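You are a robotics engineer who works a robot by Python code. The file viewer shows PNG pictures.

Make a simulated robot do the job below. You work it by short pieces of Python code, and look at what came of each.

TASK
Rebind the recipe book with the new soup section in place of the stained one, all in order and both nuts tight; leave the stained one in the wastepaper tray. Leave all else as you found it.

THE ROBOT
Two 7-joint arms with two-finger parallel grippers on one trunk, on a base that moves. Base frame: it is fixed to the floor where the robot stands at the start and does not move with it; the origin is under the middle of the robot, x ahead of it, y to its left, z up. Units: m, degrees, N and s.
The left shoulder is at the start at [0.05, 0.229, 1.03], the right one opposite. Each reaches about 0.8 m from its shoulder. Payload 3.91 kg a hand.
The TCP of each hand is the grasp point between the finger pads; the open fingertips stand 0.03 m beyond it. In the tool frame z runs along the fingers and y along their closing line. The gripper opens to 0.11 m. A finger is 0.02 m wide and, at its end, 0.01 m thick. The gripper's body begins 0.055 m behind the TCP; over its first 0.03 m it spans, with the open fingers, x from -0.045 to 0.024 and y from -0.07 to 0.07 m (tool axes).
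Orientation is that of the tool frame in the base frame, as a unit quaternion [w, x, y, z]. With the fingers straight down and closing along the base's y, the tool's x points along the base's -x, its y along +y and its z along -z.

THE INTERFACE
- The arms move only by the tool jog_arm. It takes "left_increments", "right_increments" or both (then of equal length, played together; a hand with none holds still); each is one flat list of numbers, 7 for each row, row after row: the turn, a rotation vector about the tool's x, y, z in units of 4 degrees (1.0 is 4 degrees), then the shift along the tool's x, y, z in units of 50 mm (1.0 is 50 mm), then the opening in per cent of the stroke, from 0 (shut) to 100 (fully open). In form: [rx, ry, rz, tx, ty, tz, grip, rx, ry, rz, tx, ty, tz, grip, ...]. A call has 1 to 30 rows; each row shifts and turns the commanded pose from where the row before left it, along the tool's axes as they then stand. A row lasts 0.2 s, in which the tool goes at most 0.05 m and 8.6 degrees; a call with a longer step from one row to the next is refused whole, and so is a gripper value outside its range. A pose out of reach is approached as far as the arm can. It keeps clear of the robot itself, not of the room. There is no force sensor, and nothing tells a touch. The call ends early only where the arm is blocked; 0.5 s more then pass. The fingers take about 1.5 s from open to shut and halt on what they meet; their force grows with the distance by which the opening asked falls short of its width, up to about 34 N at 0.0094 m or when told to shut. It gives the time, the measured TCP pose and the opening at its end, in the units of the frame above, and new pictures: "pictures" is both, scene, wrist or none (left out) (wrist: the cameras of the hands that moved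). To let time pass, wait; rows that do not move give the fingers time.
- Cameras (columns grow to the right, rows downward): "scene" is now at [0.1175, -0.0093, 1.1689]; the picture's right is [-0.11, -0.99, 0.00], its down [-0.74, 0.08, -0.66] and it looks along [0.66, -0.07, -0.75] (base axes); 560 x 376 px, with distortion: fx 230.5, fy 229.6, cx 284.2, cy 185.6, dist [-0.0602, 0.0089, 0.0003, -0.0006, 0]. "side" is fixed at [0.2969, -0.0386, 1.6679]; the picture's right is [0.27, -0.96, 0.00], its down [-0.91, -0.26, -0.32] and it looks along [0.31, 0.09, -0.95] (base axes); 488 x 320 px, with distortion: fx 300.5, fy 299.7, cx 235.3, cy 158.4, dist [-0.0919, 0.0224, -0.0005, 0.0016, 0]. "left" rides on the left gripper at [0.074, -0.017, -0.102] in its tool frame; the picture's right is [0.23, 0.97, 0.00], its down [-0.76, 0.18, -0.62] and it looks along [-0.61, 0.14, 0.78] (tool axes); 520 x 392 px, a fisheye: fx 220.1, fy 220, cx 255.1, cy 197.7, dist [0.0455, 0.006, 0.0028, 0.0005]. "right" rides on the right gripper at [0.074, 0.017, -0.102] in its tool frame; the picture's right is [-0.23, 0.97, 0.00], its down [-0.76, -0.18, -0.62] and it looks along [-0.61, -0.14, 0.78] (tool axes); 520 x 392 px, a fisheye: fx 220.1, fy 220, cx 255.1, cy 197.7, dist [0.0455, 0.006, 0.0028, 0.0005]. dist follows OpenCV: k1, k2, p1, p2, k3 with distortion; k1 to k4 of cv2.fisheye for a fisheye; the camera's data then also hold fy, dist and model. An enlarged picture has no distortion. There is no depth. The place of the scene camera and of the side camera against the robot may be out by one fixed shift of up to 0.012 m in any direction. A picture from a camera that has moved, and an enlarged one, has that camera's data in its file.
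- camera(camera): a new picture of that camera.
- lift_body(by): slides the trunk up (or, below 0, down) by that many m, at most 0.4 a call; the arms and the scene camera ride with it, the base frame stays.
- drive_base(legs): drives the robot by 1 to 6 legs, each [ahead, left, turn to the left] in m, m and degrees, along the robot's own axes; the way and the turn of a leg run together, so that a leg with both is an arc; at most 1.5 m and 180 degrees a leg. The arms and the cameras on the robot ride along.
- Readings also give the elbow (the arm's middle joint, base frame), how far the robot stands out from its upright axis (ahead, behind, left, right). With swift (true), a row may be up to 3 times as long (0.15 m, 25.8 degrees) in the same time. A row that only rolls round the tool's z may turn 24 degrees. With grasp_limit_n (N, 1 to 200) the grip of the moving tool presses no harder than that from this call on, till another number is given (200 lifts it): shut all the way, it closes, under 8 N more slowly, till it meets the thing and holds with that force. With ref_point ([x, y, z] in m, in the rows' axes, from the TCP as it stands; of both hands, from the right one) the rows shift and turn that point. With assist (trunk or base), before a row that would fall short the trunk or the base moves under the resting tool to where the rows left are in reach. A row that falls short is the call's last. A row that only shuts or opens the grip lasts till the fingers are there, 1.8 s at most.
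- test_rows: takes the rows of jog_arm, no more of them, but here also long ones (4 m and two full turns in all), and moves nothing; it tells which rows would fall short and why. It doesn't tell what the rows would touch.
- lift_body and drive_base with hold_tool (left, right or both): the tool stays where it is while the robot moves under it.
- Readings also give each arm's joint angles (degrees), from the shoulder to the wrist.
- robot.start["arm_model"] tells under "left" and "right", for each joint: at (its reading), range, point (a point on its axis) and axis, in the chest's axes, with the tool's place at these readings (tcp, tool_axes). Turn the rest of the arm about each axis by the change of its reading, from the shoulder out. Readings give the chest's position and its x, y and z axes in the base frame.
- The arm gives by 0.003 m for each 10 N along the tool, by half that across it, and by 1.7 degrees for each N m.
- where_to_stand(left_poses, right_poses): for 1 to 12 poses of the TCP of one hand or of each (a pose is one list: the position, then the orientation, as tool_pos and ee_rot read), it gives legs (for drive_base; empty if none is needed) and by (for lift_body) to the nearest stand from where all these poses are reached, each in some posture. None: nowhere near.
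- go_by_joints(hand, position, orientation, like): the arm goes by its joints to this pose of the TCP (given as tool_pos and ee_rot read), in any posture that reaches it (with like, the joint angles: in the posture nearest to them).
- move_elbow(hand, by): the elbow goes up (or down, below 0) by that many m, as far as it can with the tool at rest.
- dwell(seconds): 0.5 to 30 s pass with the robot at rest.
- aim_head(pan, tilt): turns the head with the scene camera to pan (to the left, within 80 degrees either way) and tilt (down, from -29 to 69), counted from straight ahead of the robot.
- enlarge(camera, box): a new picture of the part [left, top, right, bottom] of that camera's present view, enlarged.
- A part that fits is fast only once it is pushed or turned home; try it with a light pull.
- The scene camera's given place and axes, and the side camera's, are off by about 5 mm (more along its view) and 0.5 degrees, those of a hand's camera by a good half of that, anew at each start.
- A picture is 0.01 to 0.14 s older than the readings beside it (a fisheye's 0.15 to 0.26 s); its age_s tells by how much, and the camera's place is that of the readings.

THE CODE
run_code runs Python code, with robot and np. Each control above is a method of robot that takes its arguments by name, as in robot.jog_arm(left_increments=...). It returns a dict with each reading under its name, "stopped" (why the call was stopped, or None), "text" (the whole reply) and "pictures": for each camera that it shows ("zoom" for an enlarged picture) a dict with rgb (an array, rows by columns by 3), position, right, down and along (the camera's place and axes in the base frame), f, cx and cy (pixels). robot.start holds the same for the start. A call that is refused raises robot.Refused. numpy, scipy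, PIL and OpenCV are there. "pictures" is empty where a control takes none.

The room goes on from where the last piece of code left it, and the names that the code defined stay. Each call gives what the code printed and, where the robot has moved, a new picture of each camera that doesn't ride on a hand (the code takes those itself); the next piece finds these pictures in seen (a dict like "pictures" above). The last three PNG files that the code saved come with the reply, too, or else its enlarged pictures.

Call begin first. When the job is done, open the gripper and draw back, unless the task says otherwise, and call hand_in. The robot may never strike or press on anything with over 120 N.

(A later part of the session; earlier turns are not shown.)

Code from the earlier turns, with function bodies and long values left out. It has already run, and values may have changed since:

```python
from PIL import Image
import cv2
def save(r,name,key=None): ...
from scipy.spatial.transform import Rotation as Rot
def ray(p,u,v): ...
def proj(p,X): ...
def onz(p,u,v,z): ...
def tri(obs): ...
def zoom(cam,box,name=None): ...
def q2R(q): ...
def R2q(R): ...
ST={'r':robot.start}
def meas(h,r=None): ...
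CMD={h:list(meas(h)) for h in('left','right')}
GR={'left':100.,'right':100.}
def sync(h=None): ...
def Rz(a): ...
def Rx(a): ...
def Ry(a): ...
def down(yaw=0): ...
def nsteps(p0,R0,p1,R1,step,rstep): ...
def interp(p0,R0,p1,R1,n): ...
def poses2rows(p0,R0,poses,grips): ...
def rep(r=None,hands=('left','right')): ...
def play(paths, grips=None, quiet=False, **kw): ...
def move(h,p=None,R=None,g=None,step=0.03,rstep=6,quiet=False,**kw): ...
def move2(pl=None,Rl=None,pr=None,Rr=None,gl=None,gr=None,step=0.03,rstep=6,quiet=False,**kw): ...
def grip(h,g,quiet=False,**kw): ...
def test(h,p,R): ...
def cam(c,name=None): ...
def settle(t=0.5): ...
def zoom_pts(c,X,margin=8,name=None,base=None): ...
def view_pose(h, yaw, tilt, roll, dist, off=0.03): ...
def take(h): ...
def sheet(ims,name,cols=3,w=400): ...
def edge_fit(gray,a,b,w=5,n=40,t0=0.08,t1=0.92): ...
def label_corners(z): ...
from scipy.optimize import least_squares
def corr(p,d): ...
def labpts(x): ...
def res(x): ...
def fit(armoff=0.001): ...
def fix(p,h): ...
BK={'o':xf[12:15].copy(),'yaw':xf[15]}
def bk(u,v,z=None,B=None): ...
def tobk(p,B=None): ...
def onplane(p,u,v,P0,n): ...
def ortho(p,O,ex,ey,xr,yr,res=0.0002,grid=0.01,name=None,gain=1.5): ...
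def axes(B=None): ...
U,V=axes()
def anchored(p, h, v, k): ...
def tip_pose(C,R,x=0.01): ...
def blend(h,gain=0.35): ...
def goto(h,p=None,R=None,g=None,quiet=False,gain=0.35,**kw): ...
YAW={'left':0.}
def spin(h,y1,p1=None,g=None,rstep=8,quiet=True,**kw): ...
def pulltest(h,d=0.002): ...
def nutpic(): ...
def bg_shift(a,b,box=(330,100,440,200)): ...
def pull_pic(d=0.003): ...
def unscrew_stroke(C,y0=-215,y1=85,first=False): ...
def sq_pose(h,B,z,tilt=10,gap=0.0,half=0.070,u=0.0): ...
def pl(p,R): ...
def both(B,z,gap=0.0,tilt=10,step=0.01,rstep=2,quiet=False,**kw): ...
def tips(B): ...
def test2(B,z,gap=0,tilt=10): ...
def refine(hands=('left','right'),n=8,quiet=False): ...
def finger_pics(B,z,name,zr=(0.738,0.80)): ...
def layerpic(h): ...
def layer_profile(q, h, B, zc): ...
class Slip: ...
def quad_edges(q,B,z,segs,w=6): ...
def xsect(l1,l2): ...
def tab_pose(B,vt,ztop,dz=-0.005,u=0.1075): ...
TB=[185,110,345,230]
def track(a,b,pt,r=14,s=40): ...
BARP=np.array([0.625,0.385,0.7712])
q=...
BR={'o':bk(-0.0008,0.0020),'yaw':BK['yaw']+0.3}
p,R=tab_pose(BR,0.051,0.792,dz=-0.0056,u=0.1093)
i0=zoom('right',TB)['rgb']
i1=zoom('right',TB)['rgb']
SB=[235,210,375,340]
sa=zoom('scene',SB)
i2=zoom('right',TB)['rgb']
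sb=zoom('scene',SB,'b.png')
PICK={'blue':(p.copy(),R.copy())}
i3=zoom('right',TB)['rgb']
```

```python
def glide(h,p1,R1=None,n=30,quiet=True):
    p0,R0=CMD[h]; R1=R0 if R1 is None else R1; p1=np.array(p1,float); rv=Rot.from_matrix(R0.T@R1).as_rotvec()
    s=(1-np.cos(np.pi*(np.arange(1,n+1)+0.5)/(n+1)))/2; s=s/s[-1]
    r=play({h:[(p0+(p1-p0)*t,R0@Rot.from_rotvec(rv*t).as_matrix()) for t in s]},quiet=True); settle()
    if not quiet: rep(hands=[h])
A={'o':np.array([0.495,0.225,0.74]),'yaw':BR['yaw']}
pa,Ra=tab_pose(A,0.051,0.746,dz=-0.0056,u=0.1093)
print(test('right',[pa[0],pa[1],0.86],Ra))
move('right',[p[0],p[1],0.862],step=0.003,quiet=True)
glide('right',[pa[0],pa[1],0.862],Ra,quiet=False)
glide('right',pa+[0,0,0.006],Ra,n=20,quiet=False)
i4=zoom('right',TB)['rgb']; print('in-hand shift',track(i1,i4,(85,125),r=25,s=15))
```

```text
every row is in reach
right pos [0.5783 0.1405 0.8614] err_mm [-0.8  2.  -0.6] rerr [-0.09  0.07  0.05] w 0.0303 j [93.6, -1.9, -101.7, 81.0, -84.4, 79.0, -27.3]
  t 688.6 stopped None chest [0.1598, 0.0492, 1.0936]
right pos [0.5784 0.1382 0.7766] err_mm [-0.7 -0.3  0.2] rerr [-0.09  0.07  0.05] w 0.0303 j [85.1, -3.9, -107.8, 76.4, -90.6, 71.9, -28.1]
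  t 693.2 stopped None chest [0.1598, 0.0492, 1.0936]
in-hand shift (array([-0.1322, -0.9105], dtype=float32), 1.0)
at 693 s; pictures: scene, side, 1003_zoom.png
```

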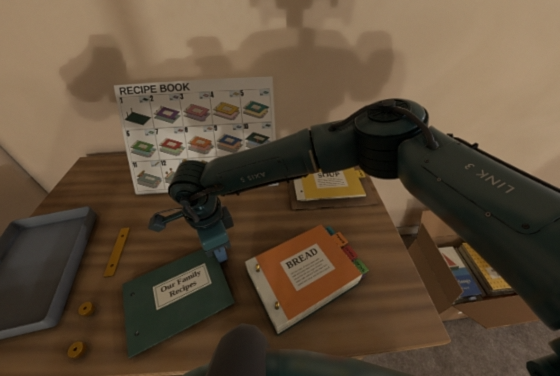

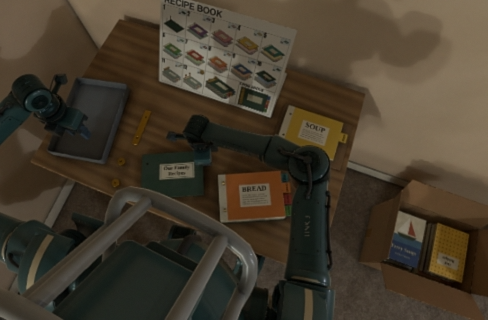

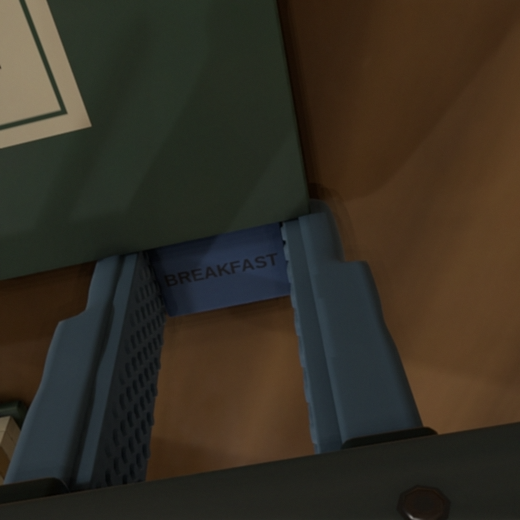

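```python
move('right',pa,step=0.0015,quiet=True); settle(); rep(hands=['right'])
grip('right',36,quiet=True); settle(); move('right',pa+[0,0,0.03],step=0.005,quiet=True)
PLACE={'blue':(pa.copy(),Ra.copy())}
def sec_measure(h,B,ztop,vt,name=None,half=0.070,fore=0.095,umin=0.02):
    Ub,Vb=axes(B); b=cam(h)
    q=fix(zoom_pts(h,[bk(0.125,0.078,ztop,B),bk(0.125,-0.078,ztop,B),bk(umin,0.078,ztop,B),bk(umin,-0.078,ztop,B)],2,base=b),h)
    res=0.0002; xr=(umin,0.13); yr=(-0.085,0.085)
    im=ortho(q,bk(0,0,ztop,B),Ub,Vb,xr,yr,res,grid=0,gain=1).astype(np.float32)+4
    ch=im/im.sum(2,keepdims=True); lum=np.log(im.sum(2)); F=np.dstack([ch*4,lum[...,None]*0.25])
    F=cv2.GaussianBlur(F,(0,0),1.2)
    X=lambda u:(u-xr[0])/res; Y=lambda v:(yr[1]-v)/res
    def first_edge(prof):
        g=np.linalg.norm(np.gradient(prof,axis=0),axis=1); i=int(np.argmax(g>0.6*g.max()))
        while i+1<len(g) and g[i+1]>g[i]: i+=1
        lo,hi=max(0,i-2),min(len(g),i+3); return (np.arange(lo,hi)*g[lo:hi]).sum()/g[lo:hi].sum(),g[i]
    W=0.005; pts=[]
    for v in np.arange(-0.064,0.0641,0.003):
        if abs(v-vt)<0.02: continue
        y=int(Y(v)); x0=int(X(fore-W)); e,s=first_edge(F[y-3:y+4,x0:int(X(fore+W))].mean(0)); pts.append(('f',xr[0]+(x0+e)*res,v))
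    for sg in(1,-1):
        for u in np.arange(umin+0.008,0.089,0.003):
            x=int(X(u)); y0=int(Y(sg*(half-W))); y1=int(Y(sg*(half+W))); ys=np.arange(y0,y1,-sg)
            col=F[ys,x-3:x+4].mean(1)
            if im[ys,x].min()<=4: continue
            e,s=first_edge(col); pts.append(('b' if sg>0 else 'a',u,yr[1]-(y0-sg*e)*res))
    def rs(x):
        du,dv,th,hw=x; o=[]
        for k,u,v in pts:
            uu=(u-du)*np.cos(th)+(v-dv)*np.sin(th); vv=-(u-du)*np.sin(th)+(v-dv)*np.cos(th)
            o.append(uu-fore if k=='f' else vv-hw if k=='b' else vv+hw)
        return np.r_[np.array(o)*1000,(hw-half)*100]
    s=least_squares(rs,[0,0,0,half],loss='cauchy',f_scale=0.2,x_scale=[1e-3,1e-3,1e-2,1e-3]); du,dv,th,hw=s.x
    # relative to the commanded tool pose (takes out reading noise)
    pm,Rm=meas(h); pc,Rc=CMD[h]; o=bk(du,dv,ztop,B); o2=pc+Rc@Rm.T@(o-pm); dy=np.degrees(Rot.from_matrix(Rc@Rm.T).as_rotvec()[2])
    out={'o':np.array([o2[0],o2[1],ztop]),'yaw':B['yaw']+np.degrees(th)+dy}
    print('sec: du,dv',np.round(tobk(out['o'],B)[:2]*1000,1),'dyaw',round(out['yaw']-B['yaw'],2),'width',round(2000*hw,1),'inliers',int((np.abs(s.fun)<0.4).sum()),'/',len(s.fun),'raw',np.round([du*1000,dv*1000,np.degrees(th)],2))
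    if name:
        vis=ortho(q,bk(0,0,ztop,B),Ub,Vb,xr,yr,res,grid=0.01)
        for k,u,v in pts: cv2.circle(vis,(int(round(X(u))),int(round(Y(v)))),2,(255,0,255),-1)
        Image.fromarray(vis).save(name)
    return out
SEC={'blue':(0.051,0.792),'orange':(0.017,0.786),'red':(-0.017,0.780),'green':(-0.051,0.774),'teal':(0.051,0.768),'stained':(0.017,0.762)}
def approach(nm,B,ztop,name='a.png',zs=0.875):
    vt=SEC[nm][0]; p,R=tab_pose(B,vt,ztop,dz=-0.0056,u=0.1093)
    move('right',[*CMD['right'][0][:2],max(zs,CMD['right'][0][2])],quiet=True)
    move('right',[p[0],p[1],zs],R,g=36,quiet=True); goto('right',p+[0,0,0.025],R,quiet=True); refine(['right'],n=4,quiet=True)
    return sec_measure('right',B,ztop,vt,name)
S1=approach('orange',BR,0.786)
```

```text
right pos [0.5778 0.1397 0.7711] err_mm [-1.3  1.2  0.7] rerr [0.27 0.37 0.21] w 0.0303 j [84.4, -4.0, -108.0, 75.9, -90.9, 71.3, -28.4]
  t 694.8 stopped None chest [0.1598, 0.0492, 1.0936]
sec: du,dv [ 0.  -1.4] dyaw 0.36 width 138.6 inliers 73 / 73 raw [-1.15 -0.11  0.15]
at 709 s; pictures: scene, side, a.png
```

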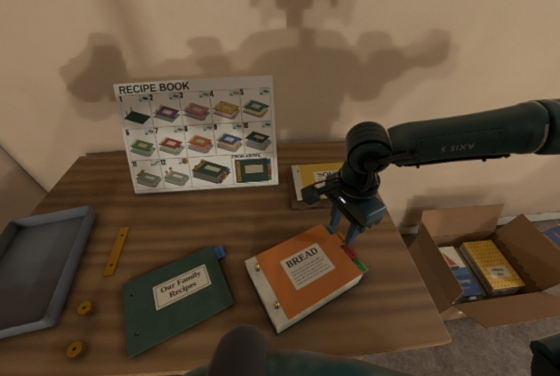

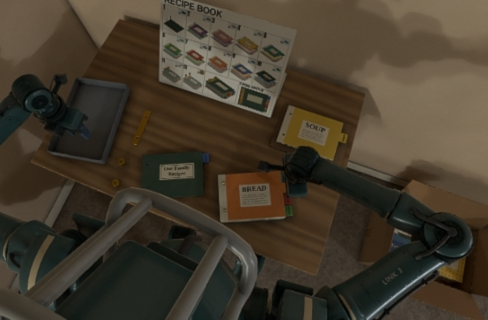

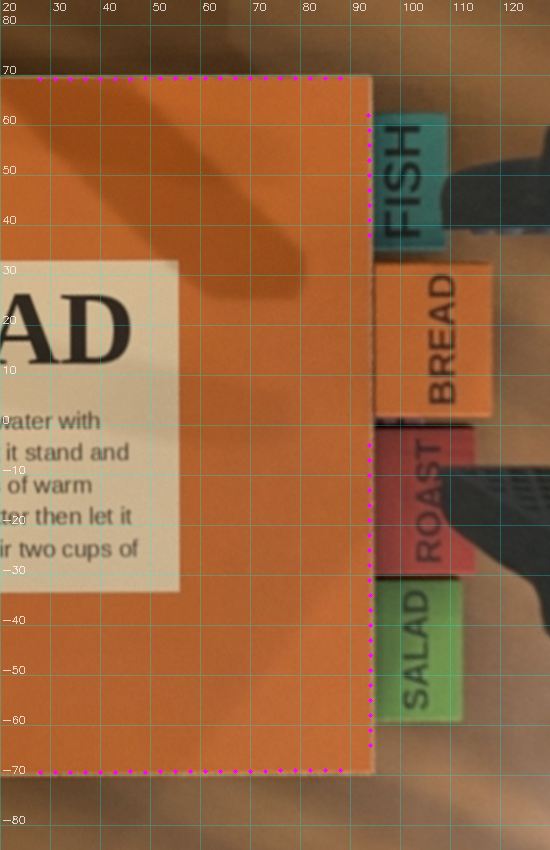

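```python
sec_measure.__defaults__=(None,0.0694,0.0944,0.02)
UG=0.1085; DZ=-0.0056; HOLD={}
def pick(nm,S,ztop,zlift=0.866):
    vt=SEC[nm][0]; p,R=tab_pose(S,vt,ztop,dz=DZ,u=UG)
    move('right',p+[0,0,0.012],R,quiet=True); move('right',p,R,step=0.003,quiet=True); settle()
    grip('right',0,quiet=True); settle(); w=ST['r']['right_width']; i1=zoom('right',TB)['rgb']; rep(hands=['right'])
    assert 0.028<w<0.032,w
    move('right',p+[0,0,0.006],step=0.001,quiet=True)
    move('right',[p[0],p[1],zlift],step=0.003,quiet=True); settle()
    i2=zoom('right',TB)['rgb']; d,s=track(i1,i2,(60,70),r=35,s=20); print(nm,'in-hand shift',d,s)
    PICK[nm]=(p.copy(),R.copy()); HOLD[nm]=i2
    return d
def lay(nm,B,ztop,zc=0.866):
    vt=SEC[nm][0]; pa,Ra=tab_pose(B,vt,ztop,dz=DZ,u=UG)
    glide('right',[pa[0],pa[1],zc],Ra); glide('right',pa+[0,0,0.005],Ra,n=16); blend('right',0.3)
    move('right',pa+[0,0,0.0003],Ra,step=0.0015,quiet=True); settle(); rep(hands=['right'])
    grip('right',36,quiet=True); settle(); move('right',pa+[0,0,0.03],step=0.005,quiet=True); PLACE[nm]=(pa.copy(),Ra.copy())
S1['o']=bk(0.0006,0,None,S1)
d=pick('orange',S1,0.786)
zoom('scene',[225,200,385,340],'a.png')
```

```text
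right pos [ 0.5413 -0.1281  0.8118] err_mm [0.1 1.6 1.4] rerr [ 0.09 -0.07 -0.15] w 0.0304 j [93.7, 47.0, -112.1, 118.3, -97.2, 71.6, -37.5]
  t 712.0 stopped None chest [0.1599, 0.0503, 1.0895]
orange in-hand shift [ 7.6493 -5.1029] 1.0
at 718 s; pictures: scene, side, a.png
```

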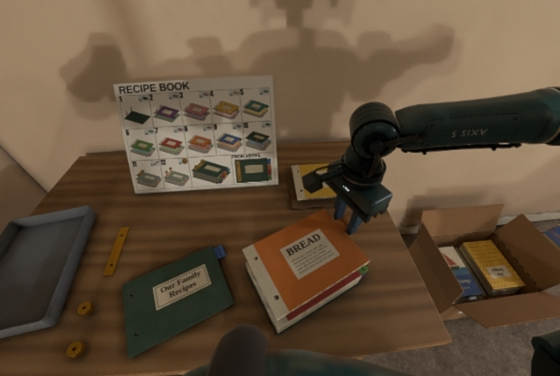

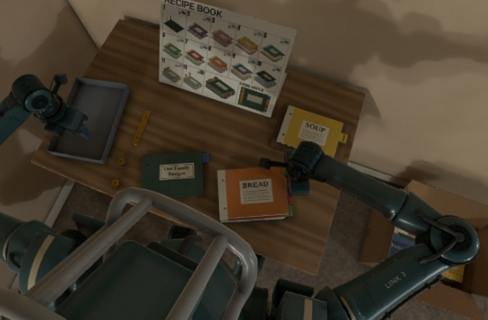

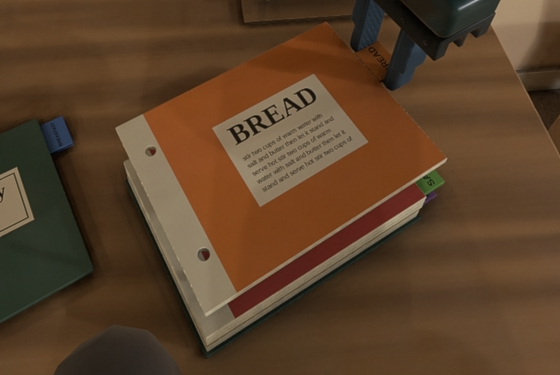

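```python
zo=zoom('right',TB,'a.png')
p,R=PICK['orange']; zt_=0.786+CMD['right'][0][2]-p[2]
Sx=sec_measure('right',S1,zt_,0.017,'b.png')
# side look with the left hand
goto('left',bk(-0.21,0.0,0.84),down(BK['yaw']-90)@Ry(-30),g=100); YAW['left']=BK['yaw']-90
b=cam('left'); ql=fix(zoom_pts('left',[bk(-0.1,0.08,0.85),bk(-0.1,-0.08,0.85),bk(-0.1,0.08,0.74),bk(-0.1,-0.08,0.74)],3,'c.png',base=b),'left'); print(zt_)
```

```text
sec: du,dv [-1.4  2.3] dyaw -0.06 width 135.8 inliers 69 / 73 raw [-0.23  3.47 -0.21]
large residual
left pos [0.4384 0.2267 0.8616] err_mm [17.9 61.4 21.6] rerr [  5.5   -4.16 -22.05] w 0.11 j [96.8, 75.2, -114.8, 143.3, 83.6, -53.1, -28.4]
  t 722.1 stopped None chest [0.1585, 0.0494, 1.0975]
left pos [0.4384 0.2267 0.8616] err_mm [17.9 61.4 21.6] rerr [  5.5   -4.16 -22.05] w 0.11 j [96.8, 75.2, -114.8, 143.3, 83.6, -53.1, -28.4]
  t 722.1 stopped None chest [0.1585, 0.0494, 1.0975]
0.8416000000000001
at 722 s; pictures: scene, side, a.png, b.png, c.png
```

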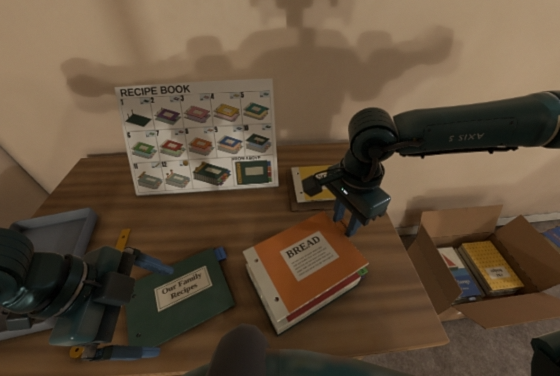

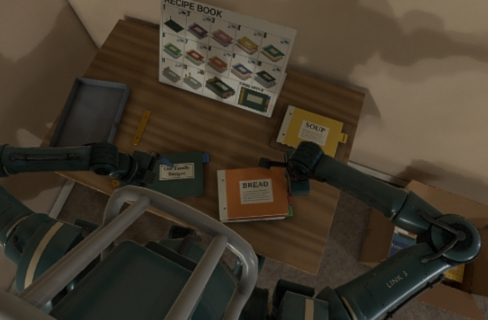

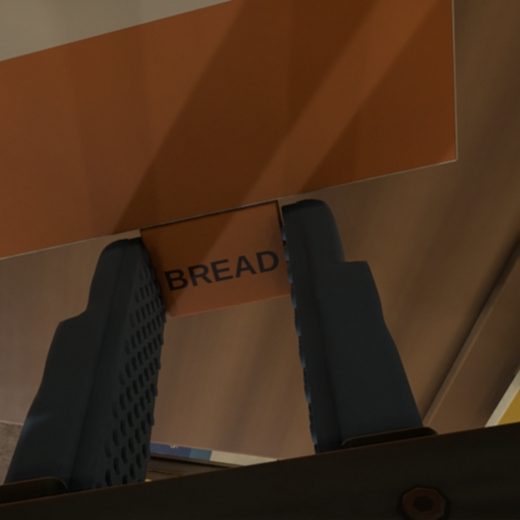

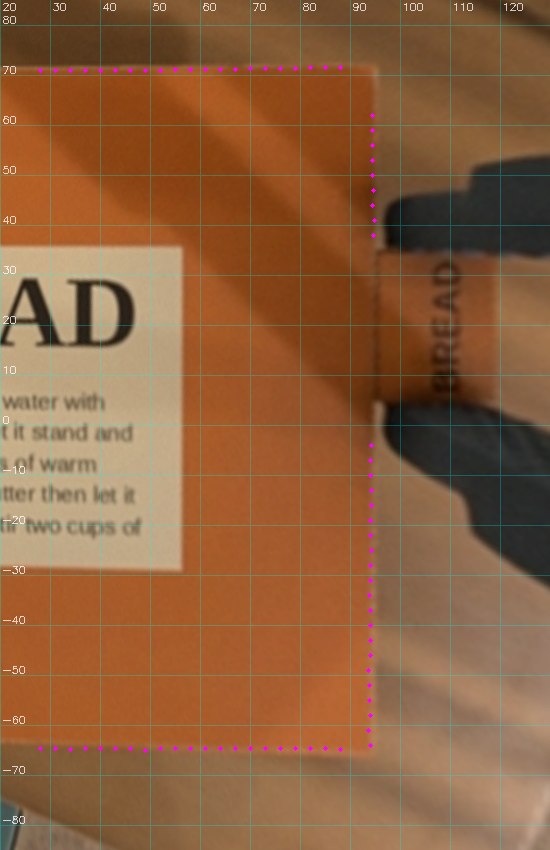

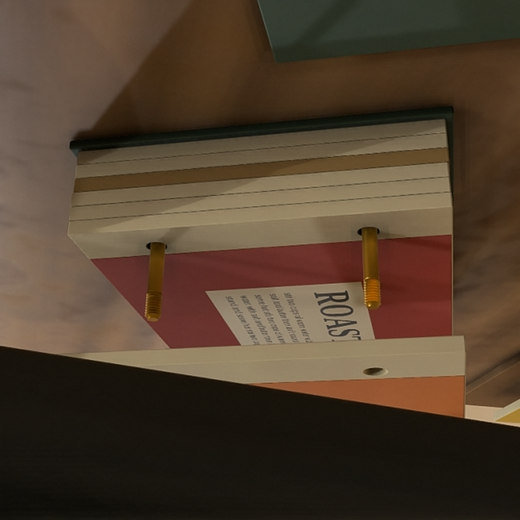

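```python
settle(); sync('left')
_play=play
def play(paths,grips=None,quiet=False,**kw):
    n=len(next(iter(paths.values()))); grips=grips or {}
    G={h:(list(grips[h]) if (h in grips and hasattr(grips[h],'__len__')) else [grips.get(h,GR[h])]*n) for h in paths}
    for i in range(0,n,30):
        args={}
        for h in paths:
            rows=poses2rows(*CMD[h],paths[h][i:i+30],G[h][i:i+30]); args[h+'_increments']=[x for row in rows for x in row]
        r=robot.jog_arm(**args,**kw); ST['r']=r
        for h in paths:
            CMD[h]=list(paths[h][i:i+30][-1]); GR[h]=G[h][i:i+30][-1]
        if r['stopped'] or 'short' in r['text'] or any(np.linalg.norm(meas(h)[0]-CMD[h][0])>0.015 for h in paths):
            print('STOPPED/SHORT',r['text']); settle()
            for h in paths: sync(h)
            raise RuntimeError('stopped')
    if not quiet: rep(r,list(paths))
    return r
print('left cam',tobk(ql['position']))
for nm,px in (('post back top',(372,305)),('post front top',(153,319))):
    print(nm,tobk(onplane(ql,*px,bk(-0.080,0),U)))
for nm,px in (('red hole back',(369,231)),('red hole front',(156,246))):
    print(nm,tobk(onz(ql,*px,0.780)))
for nm,px,u in (('orange corner top back',(465,352),-0.095),('orange edge top mid',(200,356),-0.095),('orange corner bottom back',(464,336),-0.095),('orange hole',(376,371),-0.08),('red corner top back',(452,208),-0.095),('red corner top front',(69,234),-0.095)):
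    print(nm,tobk(onplane(ql,*px,bk(u,0),U)))
```

```text
left cam [-0.3694  0.0568  0.9208]
post back top [-0.08    0.0405  0.8087]
post front top [-0.08   -0.0387  0.8096]
red hole back [-0.08    0.0406  0.78  ]
red hole front [-0.0795 -0.0398  0.78  ]
orange corner top back [-0.095   0.07    0.8321]
orange edge top mid [-0.095  -0.0165  0.8294]
orange corner bottom back [-0.095   0.0702  0.8268]
orange hole [-0.08    0.0409  0.8325]
red corner top back [-0.095   0.07    0.7807]
red corner top front [-0.095  -0.0684  0.7802]
at 723 s; pictures: scene, side
```

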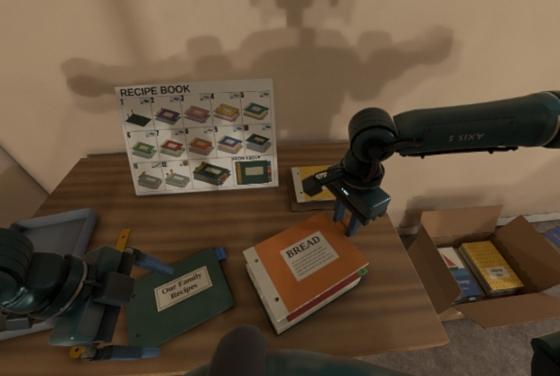

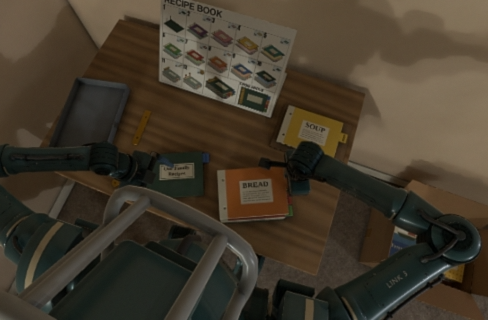

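```python
goto('left',[0.50,0.44,0.95],down(-100),quiet=True); YAW['left']=-100
def rotv(ax,deg): return Rot.from_rotvec(np.array(ax)*np.radians(deg)).as_matrix()
def lay(nm,B,ztop,zc=0.872,pitch=0,roll=0):
    vt=SEC[nm][0]; pa,Ra=tab_pose(B,vt,ztop,dz=DZ,u=UG); PLACE[nm]=(pa.copy(),Ra.copy()); Ub,Vb=axes(B)
    Q=rotv(Vb,pitch)@rotv(Ub,roll); c=pa-[0,0,0.026]; pa=c+Q@(pa-c); Ra=Q@Ra
    move('right',[*CMD['right'][0][:2],zc],step=0.004,quiet=True)
    glide('right',[pa[0],pa[1],zc],Ra); glide('right',pa+[0,0,0.005],Ra,n=16); blend('right',0.3)
    move('right',pa+[0,0,0.0005],Ra,step=0.0015,quiet=True); settle(); rep(hands=['right'])
    grip('right',36,quiet=True); settle(); move('right',pa+[0,0,0.03],step=0.005,quiet=True)
ZA={'blue':0.746,'orange':0.756,'red':0.762,'green':0.768,'teal':0.774}
lay('orange',A,ZA['orange'],pitch=3.0,roll=-1.6)
S1=approach('red',BR,0.780)
```

```text
right pos [0.5482 0.1269 0.7814] err_mm [ 0.4 -0.2  0.5] rerr [ 0.36 -0.32 -0.01] w 0.0304 j [85.3, 1.2, -106.4, 86.4, -91.3, 70.7, -23.6]
  t 739.3 stopped None chest [0.1594, 0.0495, 1.0894]
sec: du,dv [ 1.1 -0.1] dyaw 0.17 width 137.6 inliers 72 / 72 raw [ 0.62 -1.1   0.12]
at 754 s; pictures: scene, side, a.png
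```

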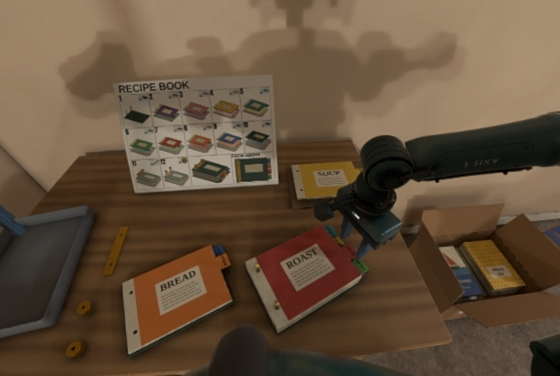

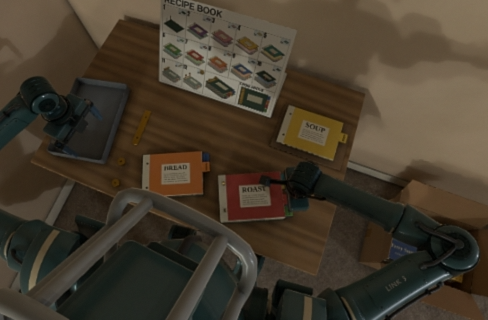

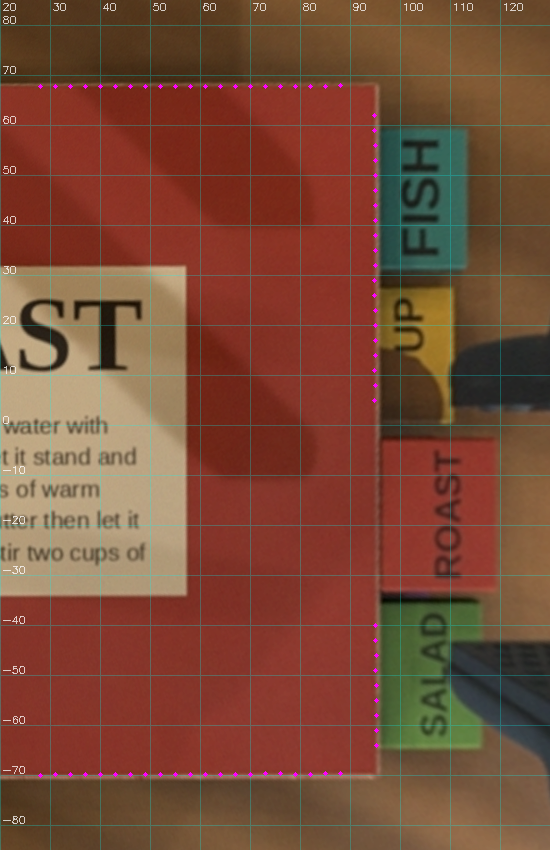

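```python
vt=SEC['red'][0]; p,R=tab_pose(S1,vt,0.780,dz=DZ,u=UG)
move('right',p+[0,0,0.012],R,quiet=True); move('right',p+[0,0,0.001],R,step=0.003,quiet=True); settle()
ia=zoom('right',TB)['rgb']
for k in range(5):
    move('right',CMD['right'][0]-[0,0,0.001],quiet=True); settle(); ib=zoom('right',TB)['rgb']
    print('cmd tip',round(CMD['right'][0][2]-0.03,4),'meas',round(meas('right')[0][2]-0.03,4),track(ia,ib,(230,275),r=22,s=15)); ia=ib
Image.fromarray(ib).save('a.png')
```

```text
cmd tip 0.7744 meas 0.7741 (array([0.01  , 1.9764], dtype=float32), 0.99)
cmd tip 0.7734 meas 0.7736 (array([-0.3775,  1.6317], dtype=float32), 0.96)
cmd tip 0.7724 meas 0.7735 (array([-0.038,  0.135], dtype=float32), 0.99)
cmd tip 0.7714 meas 0.7733 (array([-0.0956,  0.1506], dtype=float32), 0.99)
cmd tip 0.7704 meas 0.7731 (array([-0.0831,  0.1467], dtype=float32), 0.99)
at 761 s; pictures: scene, side, a.png
```

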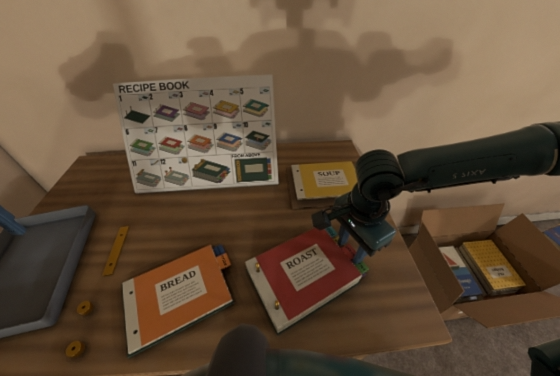

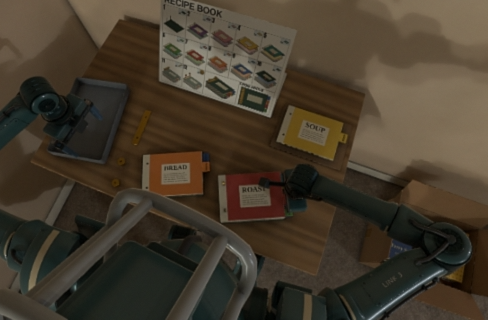

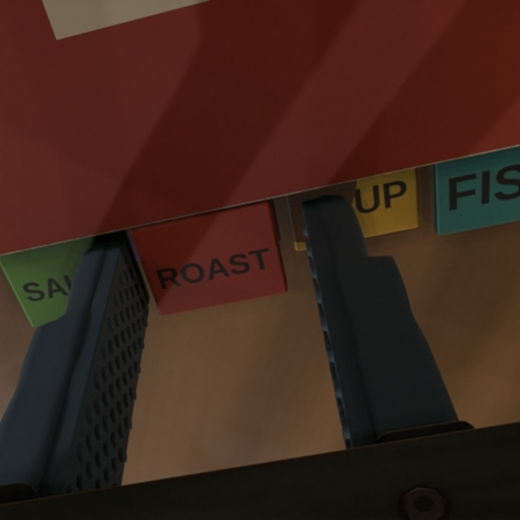

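```python
DZ=-0.0064
LB=[150,30,310,190]
def inhand(i1,i2):
    g=cv2.cvtColor(i1,cv2.COLOR_RGB2GRAY); c=cv2.goodFeaturesToTrack(g[30:230,30:-30],12,0.05,25)
    ds=[track(i1,i2,(x+30,y+30),r=14,s=14) for x,y in c[:,0]]; ds=np.array([d for d,s in ds if s>0.85])
    return np.round(np.median(ds,0),1) if len(ds) else np.array([99.,99.])
def pick(nm,S,ztop,zlift=0.866,at=False,stages=(0.005,0.012,0.022,0.034)):
    vt=SEC[nm][0]; p,R=tab_pose(S,vt,ztop,dz=DZ,u=UG)
    if not at: move('right',p+[0,0,0.012],R,quiet=True)
    move('right',p,R,step=0.003,quiet=True); settle()
    grip('right',0,quiet=True); settle(); w=ST['r']['right_width']; i1=zoom('right',LB)['rgb']; rep(hands=['right'])
    assert 0.028<w<0.032,w
    PICK[nm]=(p.copy(),R.copy()); log=[]
    for dz in list(stages)+[zlift-p[2]]:
        move('right',p+[0,0,dz],step=0.001 if dz<0.006 else 0.0025,quiet=True); settle()
        i2=zoom('right',LB)['rgb']; d=inhand(i1,i2); log.append((round(float(dz),3),d.tolist()))
        if np.linalg.norm(d)>14: print(log); raise RuntimeError('slip')
    print(nm,'in-hand shift',log); HOLD[nm]=(i1,i2)
    return d
d=pick('red',S1,0.780,at=True)
Image.fromarray(HOLD['red'][1]).save('a.png')
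```

```text
right pos [ 0.5092 -0.1428  0.8038] err_mm [-1.  -1.7  0.2] rerr [0.04 0.25 0.2 ] w 0.0302 j [92.9, 51.5, -113.0, 124.7, -100.4, 72.0, -35.0]
  t 763.0 stopped None chest [0.1605, 0.0488, 1.0881]
red in-hand shift [(0.005, [0.0, 0.0]), (0.012, [0.0, -0.0]), (0.022, [0.10000000149011612, -0.0]), (0.034, [0.10000000149011612, -0.0]), (0.062, [0.10000000149011612, -0.0])]
at 773 s; pictures: scene, side, a.png
```

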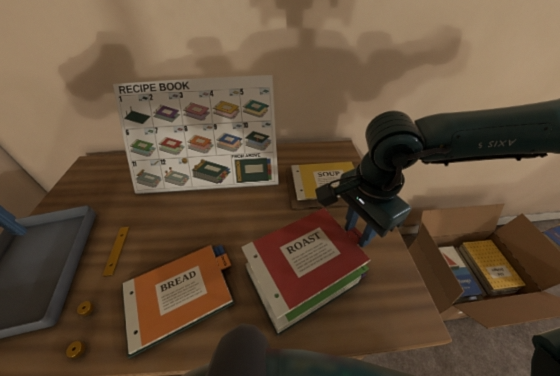

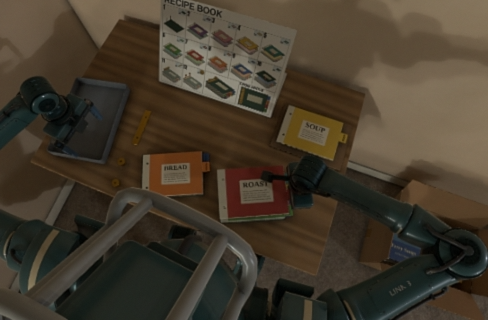

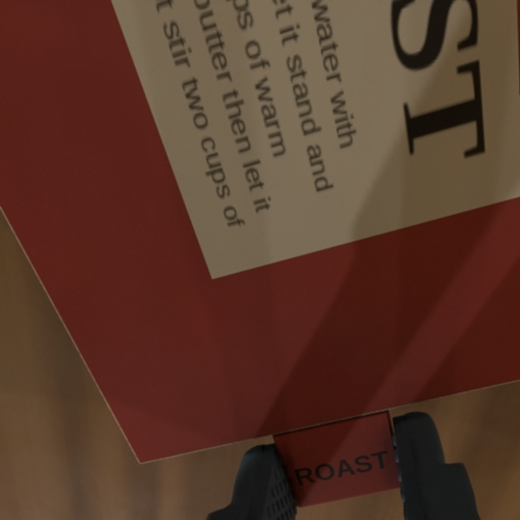

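```python
lay('red',A,ZA['red'])
S1=approach('green',BR,0.774,'a.png')
assert np.abs(tobk(S1['o'],BR)[:2]).max()<0.004 and abs(S1['yaw']-BR['yaw'])<1.5
pick('green',S1,0.774)
lay('green',A,ZA['green'])
S1=approach('teal',BR,0.768,'b.png')
```

```text
right pos [0.5148 0.1156 0.7867] err_mm [ 0.2 -1.3  0.6] rerr [ 0.13  0.19 -0.2 ] w 0.0302 j [88.2, 1.4, -109.1, 95.3, -93.6, 71.0, -14.3]
  t 786.4 stopped None chest [0.1581, 0.0497, 1.0905]
sec: du,dv [0.1 1.3] dyaw 0.44 width 138.6 inliers 69 / 75 raw [0.25 0.45 0.46]
right pos [ 0.4779 -0.151   0.7985] err_mm [-1.8  0.   0.9] rerr [ 0.06 -0.32 -0.07] w 0.0301 j [91.4, 55.1, -115.7, 130.9, -106.4, 71.0, -31.2]
  t 802.1 stopped None chest [0.1598, 0.0504, 1.0948]
green in-hand shift [(0.005, [0.0, 0.0]), (0.012, [0.0, -0.0]), (0.022, [0.0, -0.0]), (0.034, [0.10000000149011612, 0.0]), (0.068, [0.10000000149011612, 0.0])]
right pos [0.4813 0.106  0.7928] err_mm [-1.2  0.2  0.7] rerr [ 0.21 -0.29 -0.11] w 0.0301 j [86.0, 3.7, -107.7, 103.5, -98.8, 73.4, -7.4]
  t 825.3 stopped None chest [0.1588, 0.0496, 1.0965]
sec: du,dv [ 0.7 -0.4] dyaw -0.04 width 139.5 inliers 52 / 56 raw [ 0.2  -1.2   0.17]
at 838 s; pictures: scene, side, a.png, b.png
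```

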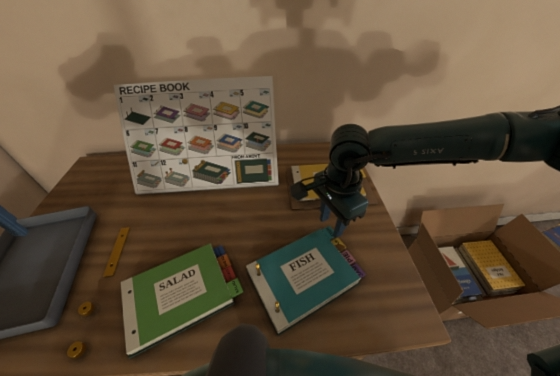

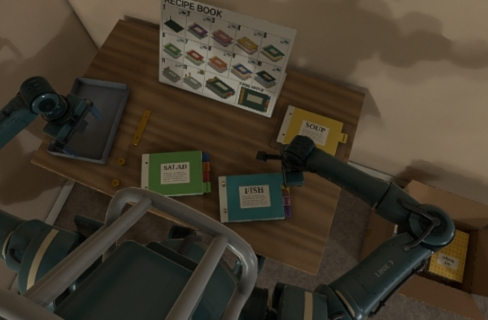

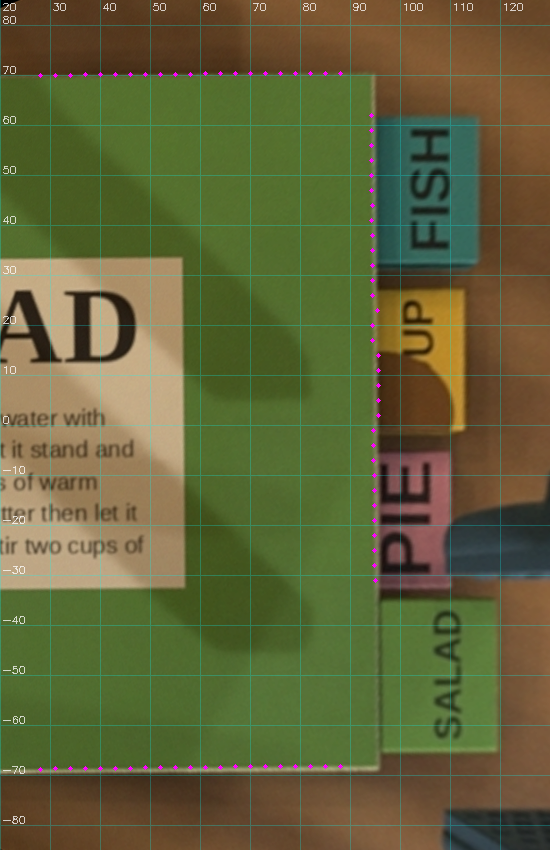

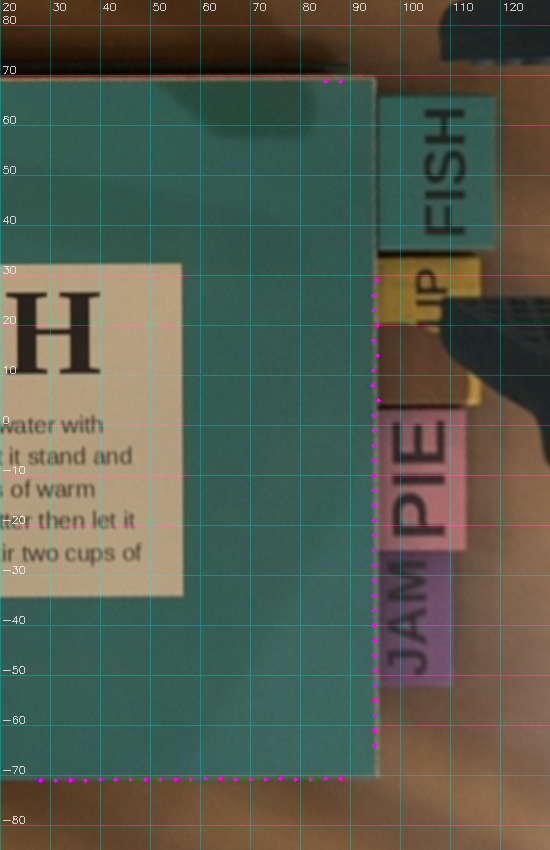

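```python
pick('teal',S1,0.768)
lay('teal',A,ZA['teal'])
S1=approach('stained',BR,0.762,'b.png')
zoom('scene',[225,200,385,340],'a.png')
```

```text
right pos [ 0.5725 -0.1177  0.791 ] err_mm [-1.2  1.  -0.6] rerr [-0.03  0.16  0.16] w 0.0304 j [86.4, 42.8, -106.3, 109.2, -98.9, 73.3, -41.2]
  t 841.5 stopped None chest [0.1585, 0.0492, 1.0919]
[(0.005, [-0.10000000149011612, 0.10000000149011612]), (0.012, [-0.10000000149011612, -0.0]), (0.022, [99.0, 99.0])]
Traceback (most recent call last):
  File "code62", line 2, in <module>
    pick('teal',S1,0.768)
    ~~~~^^^^^^^^^^^^^^^^^
  File "code60", line 18, in pick
    if np.linalg.norm(d)>14: print(log); raise RuntimeError('slip')
                                         ^^^^^^^^^^^^^^^^^^^^^^^^^^
RuntimeError: slip
at 846 s; pictures: scene, side, 1209_zoom.png, 1212_zoom.png, 1215_zoom.png
```

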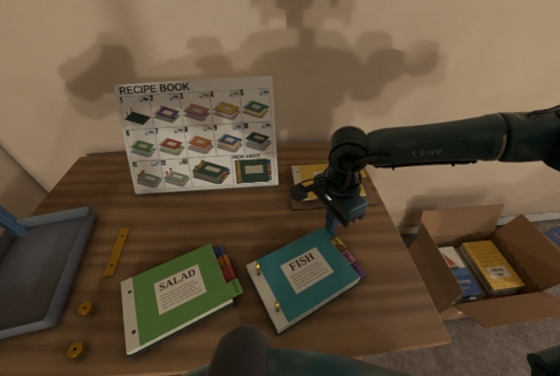

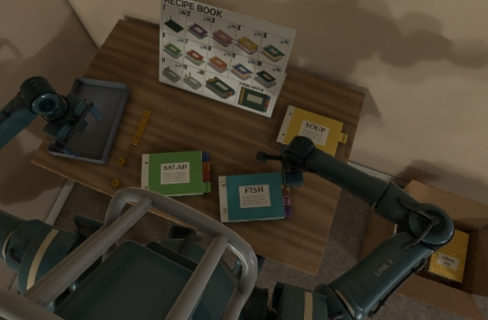

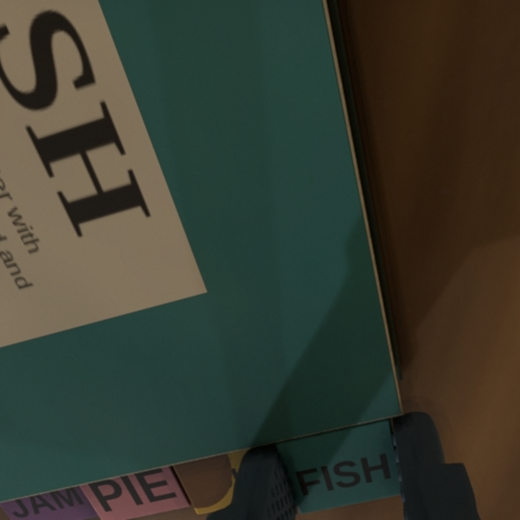

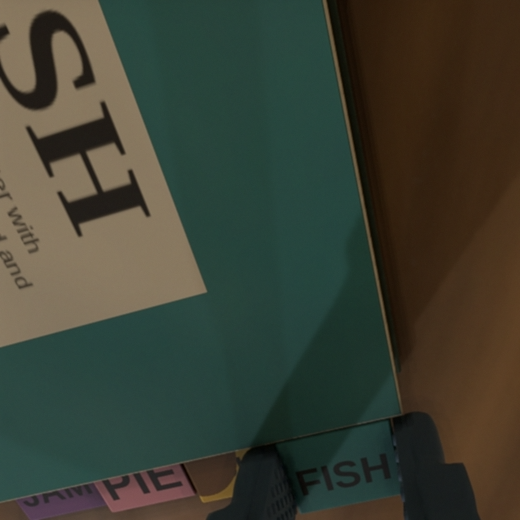

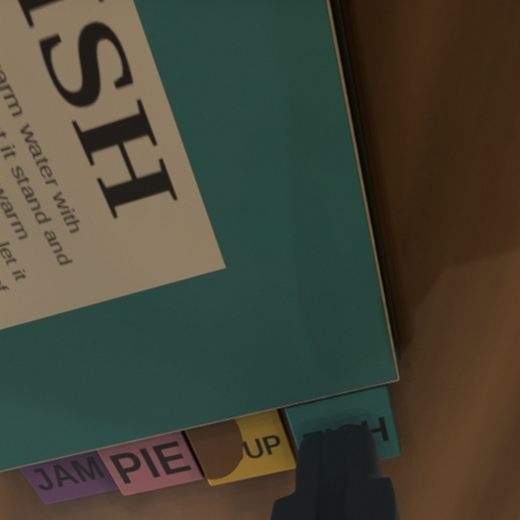

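```python
print(ST['r']['text']); rep()
grip('right',36,quiet=True); settle()
zoom('scene',[235,215,375,340],'a.png')
S1=approach('teal',BR,0.768,'b.png',zs=0.82)
```

```text
clock: 846.5
left_tool_pos: [0.4999, 0.4391, 0.9504]
left_ee_rot: [-0.001, 0.764, 0.646, 0.003]
left_width: 0.11
left_joint angles: [107.9, 87.7, -98.3, 121.1, 95.3, -97.9, -65.9]
left_elbow: [0.2421, 0.5859, 1.0992]
right_tool_pos: [0.5737, -0.1181, 0.812]
right_ee_rot: [-0.001, 0.579, 0.815, -0.001]
right_width: 0.0
right_joint angles: [89.4, 43.4, -106.0, 110.5, -96.1, 74.9, -41.2]
right_elbow: [0.4494, -0.38, 1.0846]
trunk travel left (down, up): [-0.31, 0.193]
robot x, y, heading: [0.1606, 0.0509, -0.1]
stands out: [0.475, 0.295, 0.599, 0.493]
chest position: [0.1586, 0.0492, 1.0918]
chest axes: [[1.0, 0.0, 0.0], [0.0, 1.0, 0.0], [0.0, 0.0, 1.0]]
head pan, tilt: [-9.9, 45.0]
left pos [0.4999 0.4391 0.9504] err_mm [-0.1 -0.9  0.4] rerr [ 0.31 -0.19  0.43] w 0.11 j [107.9, 87.7, -98.3, 121.1, 95.3, -97.9, -65.9]
right pos [ 0.5737 -0.1181  0.812 ] err_mm [ 0.   0.6 -1.6] rerr [-0.03  0.16  0.09] w 0.0 j [89.4, 43.4, -106.0, 110.5, -96.1, 74.9, -41.2]
  t 846.5 stopped None chest [0.1586, 0.0492, 1.0918]
sec: du,dv [ 0.7 -1. ] dyaw 0.42 width 138.5 inliers 54 / 58 raw [-0.19 -0.05  0.38]
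at 856 s; pictures: scene, side, a.png, b.png
```

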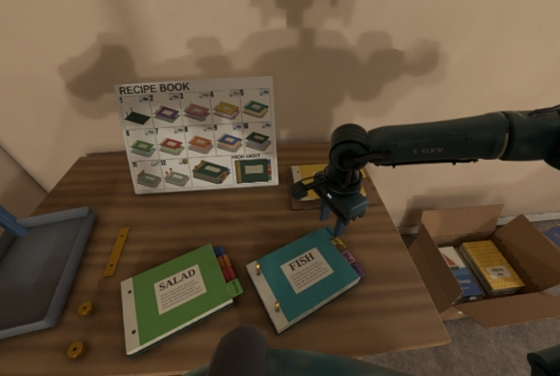

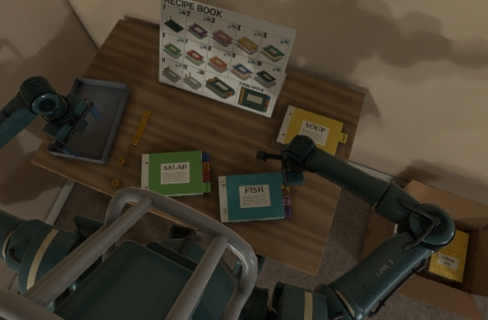

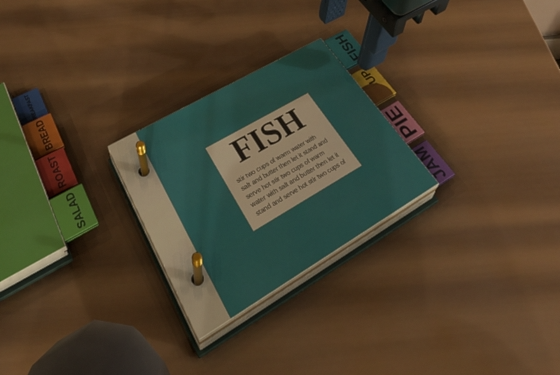

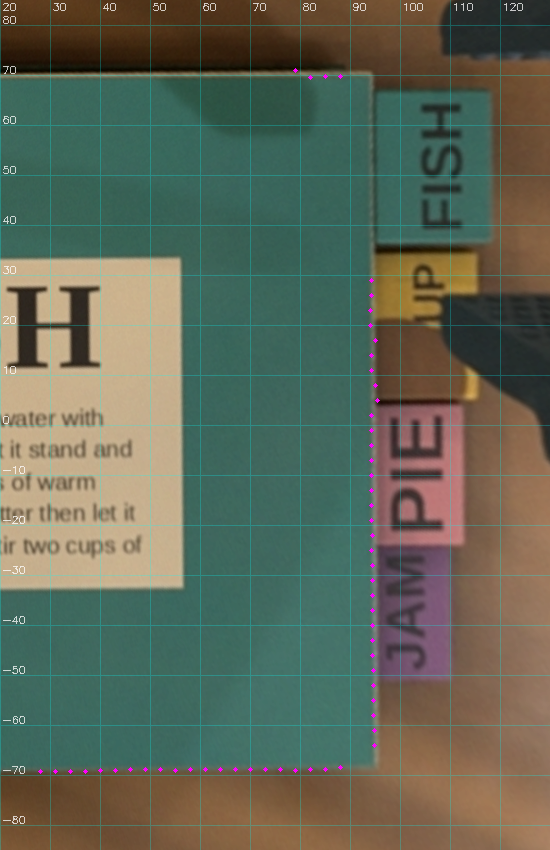

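```python
def slowlift(p,i1,z0,z1,dz=0.002,lim=2.0,verbose=True):
    z=z0; Ub,Vb=axes(BR)
    while z<z1-1e-6:
        z=min(z1,z+dz); move('right',p+[0,0,z],step=0.001,quiet=True); settle()
        i2=zoom('right',LB)['rgb']; d=inhand(i1,i2); pm,Rm=meas('right'); e=np.degrees(Rot.from_matrix(Rm@CMD['right'][1].T).as_rotvec()); ep=pm-CMD['right'][0]
        if verbose: print(round(z*1000),'shift',d,'rerr uvz',np.round([e@Ub,e@Vb,e[2]],2),'perr',np.round(np.array([ep@Ub,ep@Vb,ep[2]])*1000,1),'w',ST['r']['right_width'])
        if np.linalg.norm(d)>lim: return z,False
    return z,True
vt=SEC['teal'][0]; p,R=tab_pose(S1,vt,0.768,dz=DZ,u=UG)
move('right',p+[0,0,0.012],R,quiet=True); move('right',p,R,step=0.003,quiet=True); settle(); rep(hands=['right'])
grip('right',0,quiet=True); settle(); rep(hands=['right']); i1=zoom('right',LB)['rgb']
z,ok=slowlift(p,i1,0,0.026)
zoom('scene',[235,225,305,325],'a.png'); zoom('right',[215,135,315,205],'b.png')
```

```text
right pos [ 0.5741 -0.118   0.7906] err_mm [ 0.3  0.2 -1. ] rerr [-0.04 -0.25  0.1 ] w 0.0401 j [86.8, 42.7, -106.8, 109.3, -99.0, 73.1, -41.3]
  t 858.3 stopped None chest [0.1586, 0.0492, 1.0918]
right pos [ 0.574  -0.1179  0.7908] err_mm [ 0.2  0.3 -0.8] rerr [-0.13 -0.19  0.1 ] w 0.0303 j [86.8, 42.7, -106.7, 109.3, -99.0, 73.1, -41.4]
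  t 859.3 stopped None chest [0.1586, 0.0492, 1.0918]
2 shift [ 0. -0.] rerr uvz [ 0.27 -0.37  0.2 ] perr [ 0.4  0.8 -0.7] w 0.0303
4 shift [ 0. -0.] rerr uvz [ 0.27 -0.37  0.2 ] perr [ 0.4  0.5 -0.5] w 0.0303
6 shift [ 0. -0.] rerr uvz [ 0.27 -0.37  0.2 ] perr [ 0.   1.5 -0.3] w 0.0303
8 shift [ 0. -0.] rerr uvz [ 0.27 -0.37  0.2 ] perr [ 0.2  1.5 -0.7] w 0.0303
10 shift [ 0. -0.] rerr uvz [ 0.27 -0.37  0.2 ] perr [ 0.8  1.  -0.8] w 0.0303
12 shift [ 0.1 -0. ] rerr uvz [ 0.23 -0.12  0.1 ] perr [-0.9  0.4 -0.7] w 0.0303
14 shift [ 0.1 -0. ] rerr uvz [ 0.23 -0.12  0.1 ] perr [ 0.3 -0.6 -0. ] w 0.0303
16 shift [ 0.1 -0. ] rerr uvz [ 0.23 -0.12  0.1 ] perr [-0.1  0.8 -0.4] w 0.0303
18 shift [ 0.1 -0. ] rerr uvz [ 0.23 -0.12  0.1 ] perr [ 0.3  0.5 -0.6] w 0.0303
20 shift [ 0.1 -0. ] rerr uvz [ 0.23 -0.12  0.1 ] perr [ 1.8  0.3 -0.8] w 0.0303
22 shift [ 0.1 -0. ] rerr uvz [ 0.23 -0.12  0.1 ] perr [ 0.4  1.  -0.3] w 0.0303
24 shift [ 0.1 -0.1] rerr uvz [ 0.23 -0.12  0.1 ] perr [ 0.8  0.3 -1. ] w 0.0303
26 shift [ 0.1 -0.1] rerr uvz [ 0.23 -0.12  0.1 ] perr [ 0.7  1.5 -0.8] w 0.0303
at 875 s; pictures: scene, side, a.png, b.png
```

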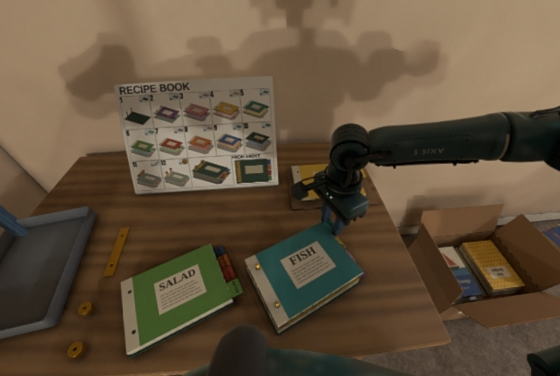

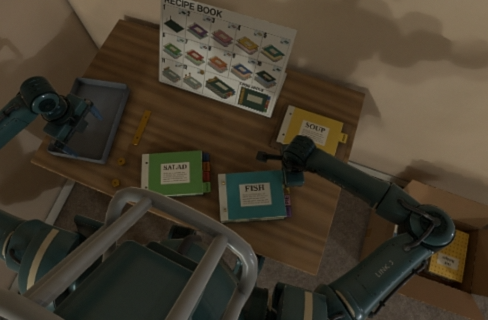

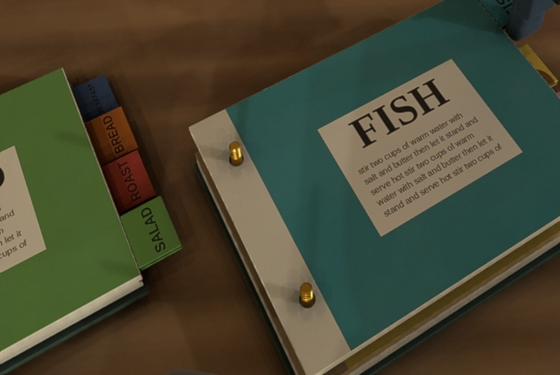

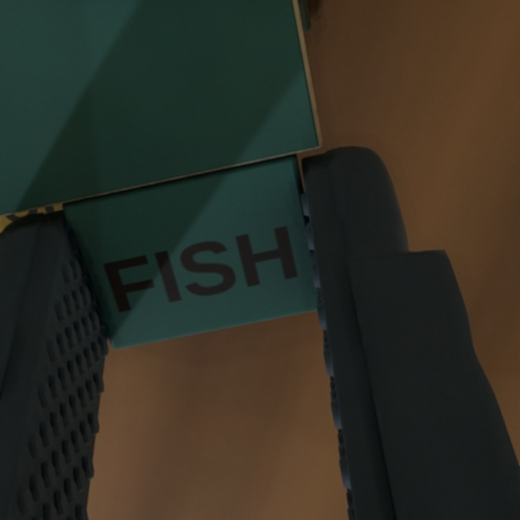

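```python
z,ok=slowlift(p,i1,0.026,0.056,dz=0.003,verbose=False); print(z,ok)
assert ok
PICK['teal']=(p.copy(),R.copy())
lay('teal',A,ZA['teal'],zc=0.862)
S1=approach('stained',BR,0.762,'b.png')
zoom('scene',[225,200,385,340],'a.png')
```

```text
0.056 True
right pos [0.5796 0.14   0.7975] err_mm [ 0.8  0.7 -0.6] rerr [ 0.09 -0.07  0.05] w 0.0303 j [85.5, -2.6, -103.0, 78.3, -91.9, 76.5, -27.5]
  t 901.9 stopped None chest [0.1589, 0.05, 1.0866]
sec: du,dv [1.8 2.1] dyaw 0.5 width 139.1 inliers 63 / 73 raw [2.06 1.41 0.55]
at 915 s; pictures: scene, side, b.png, a.png
```

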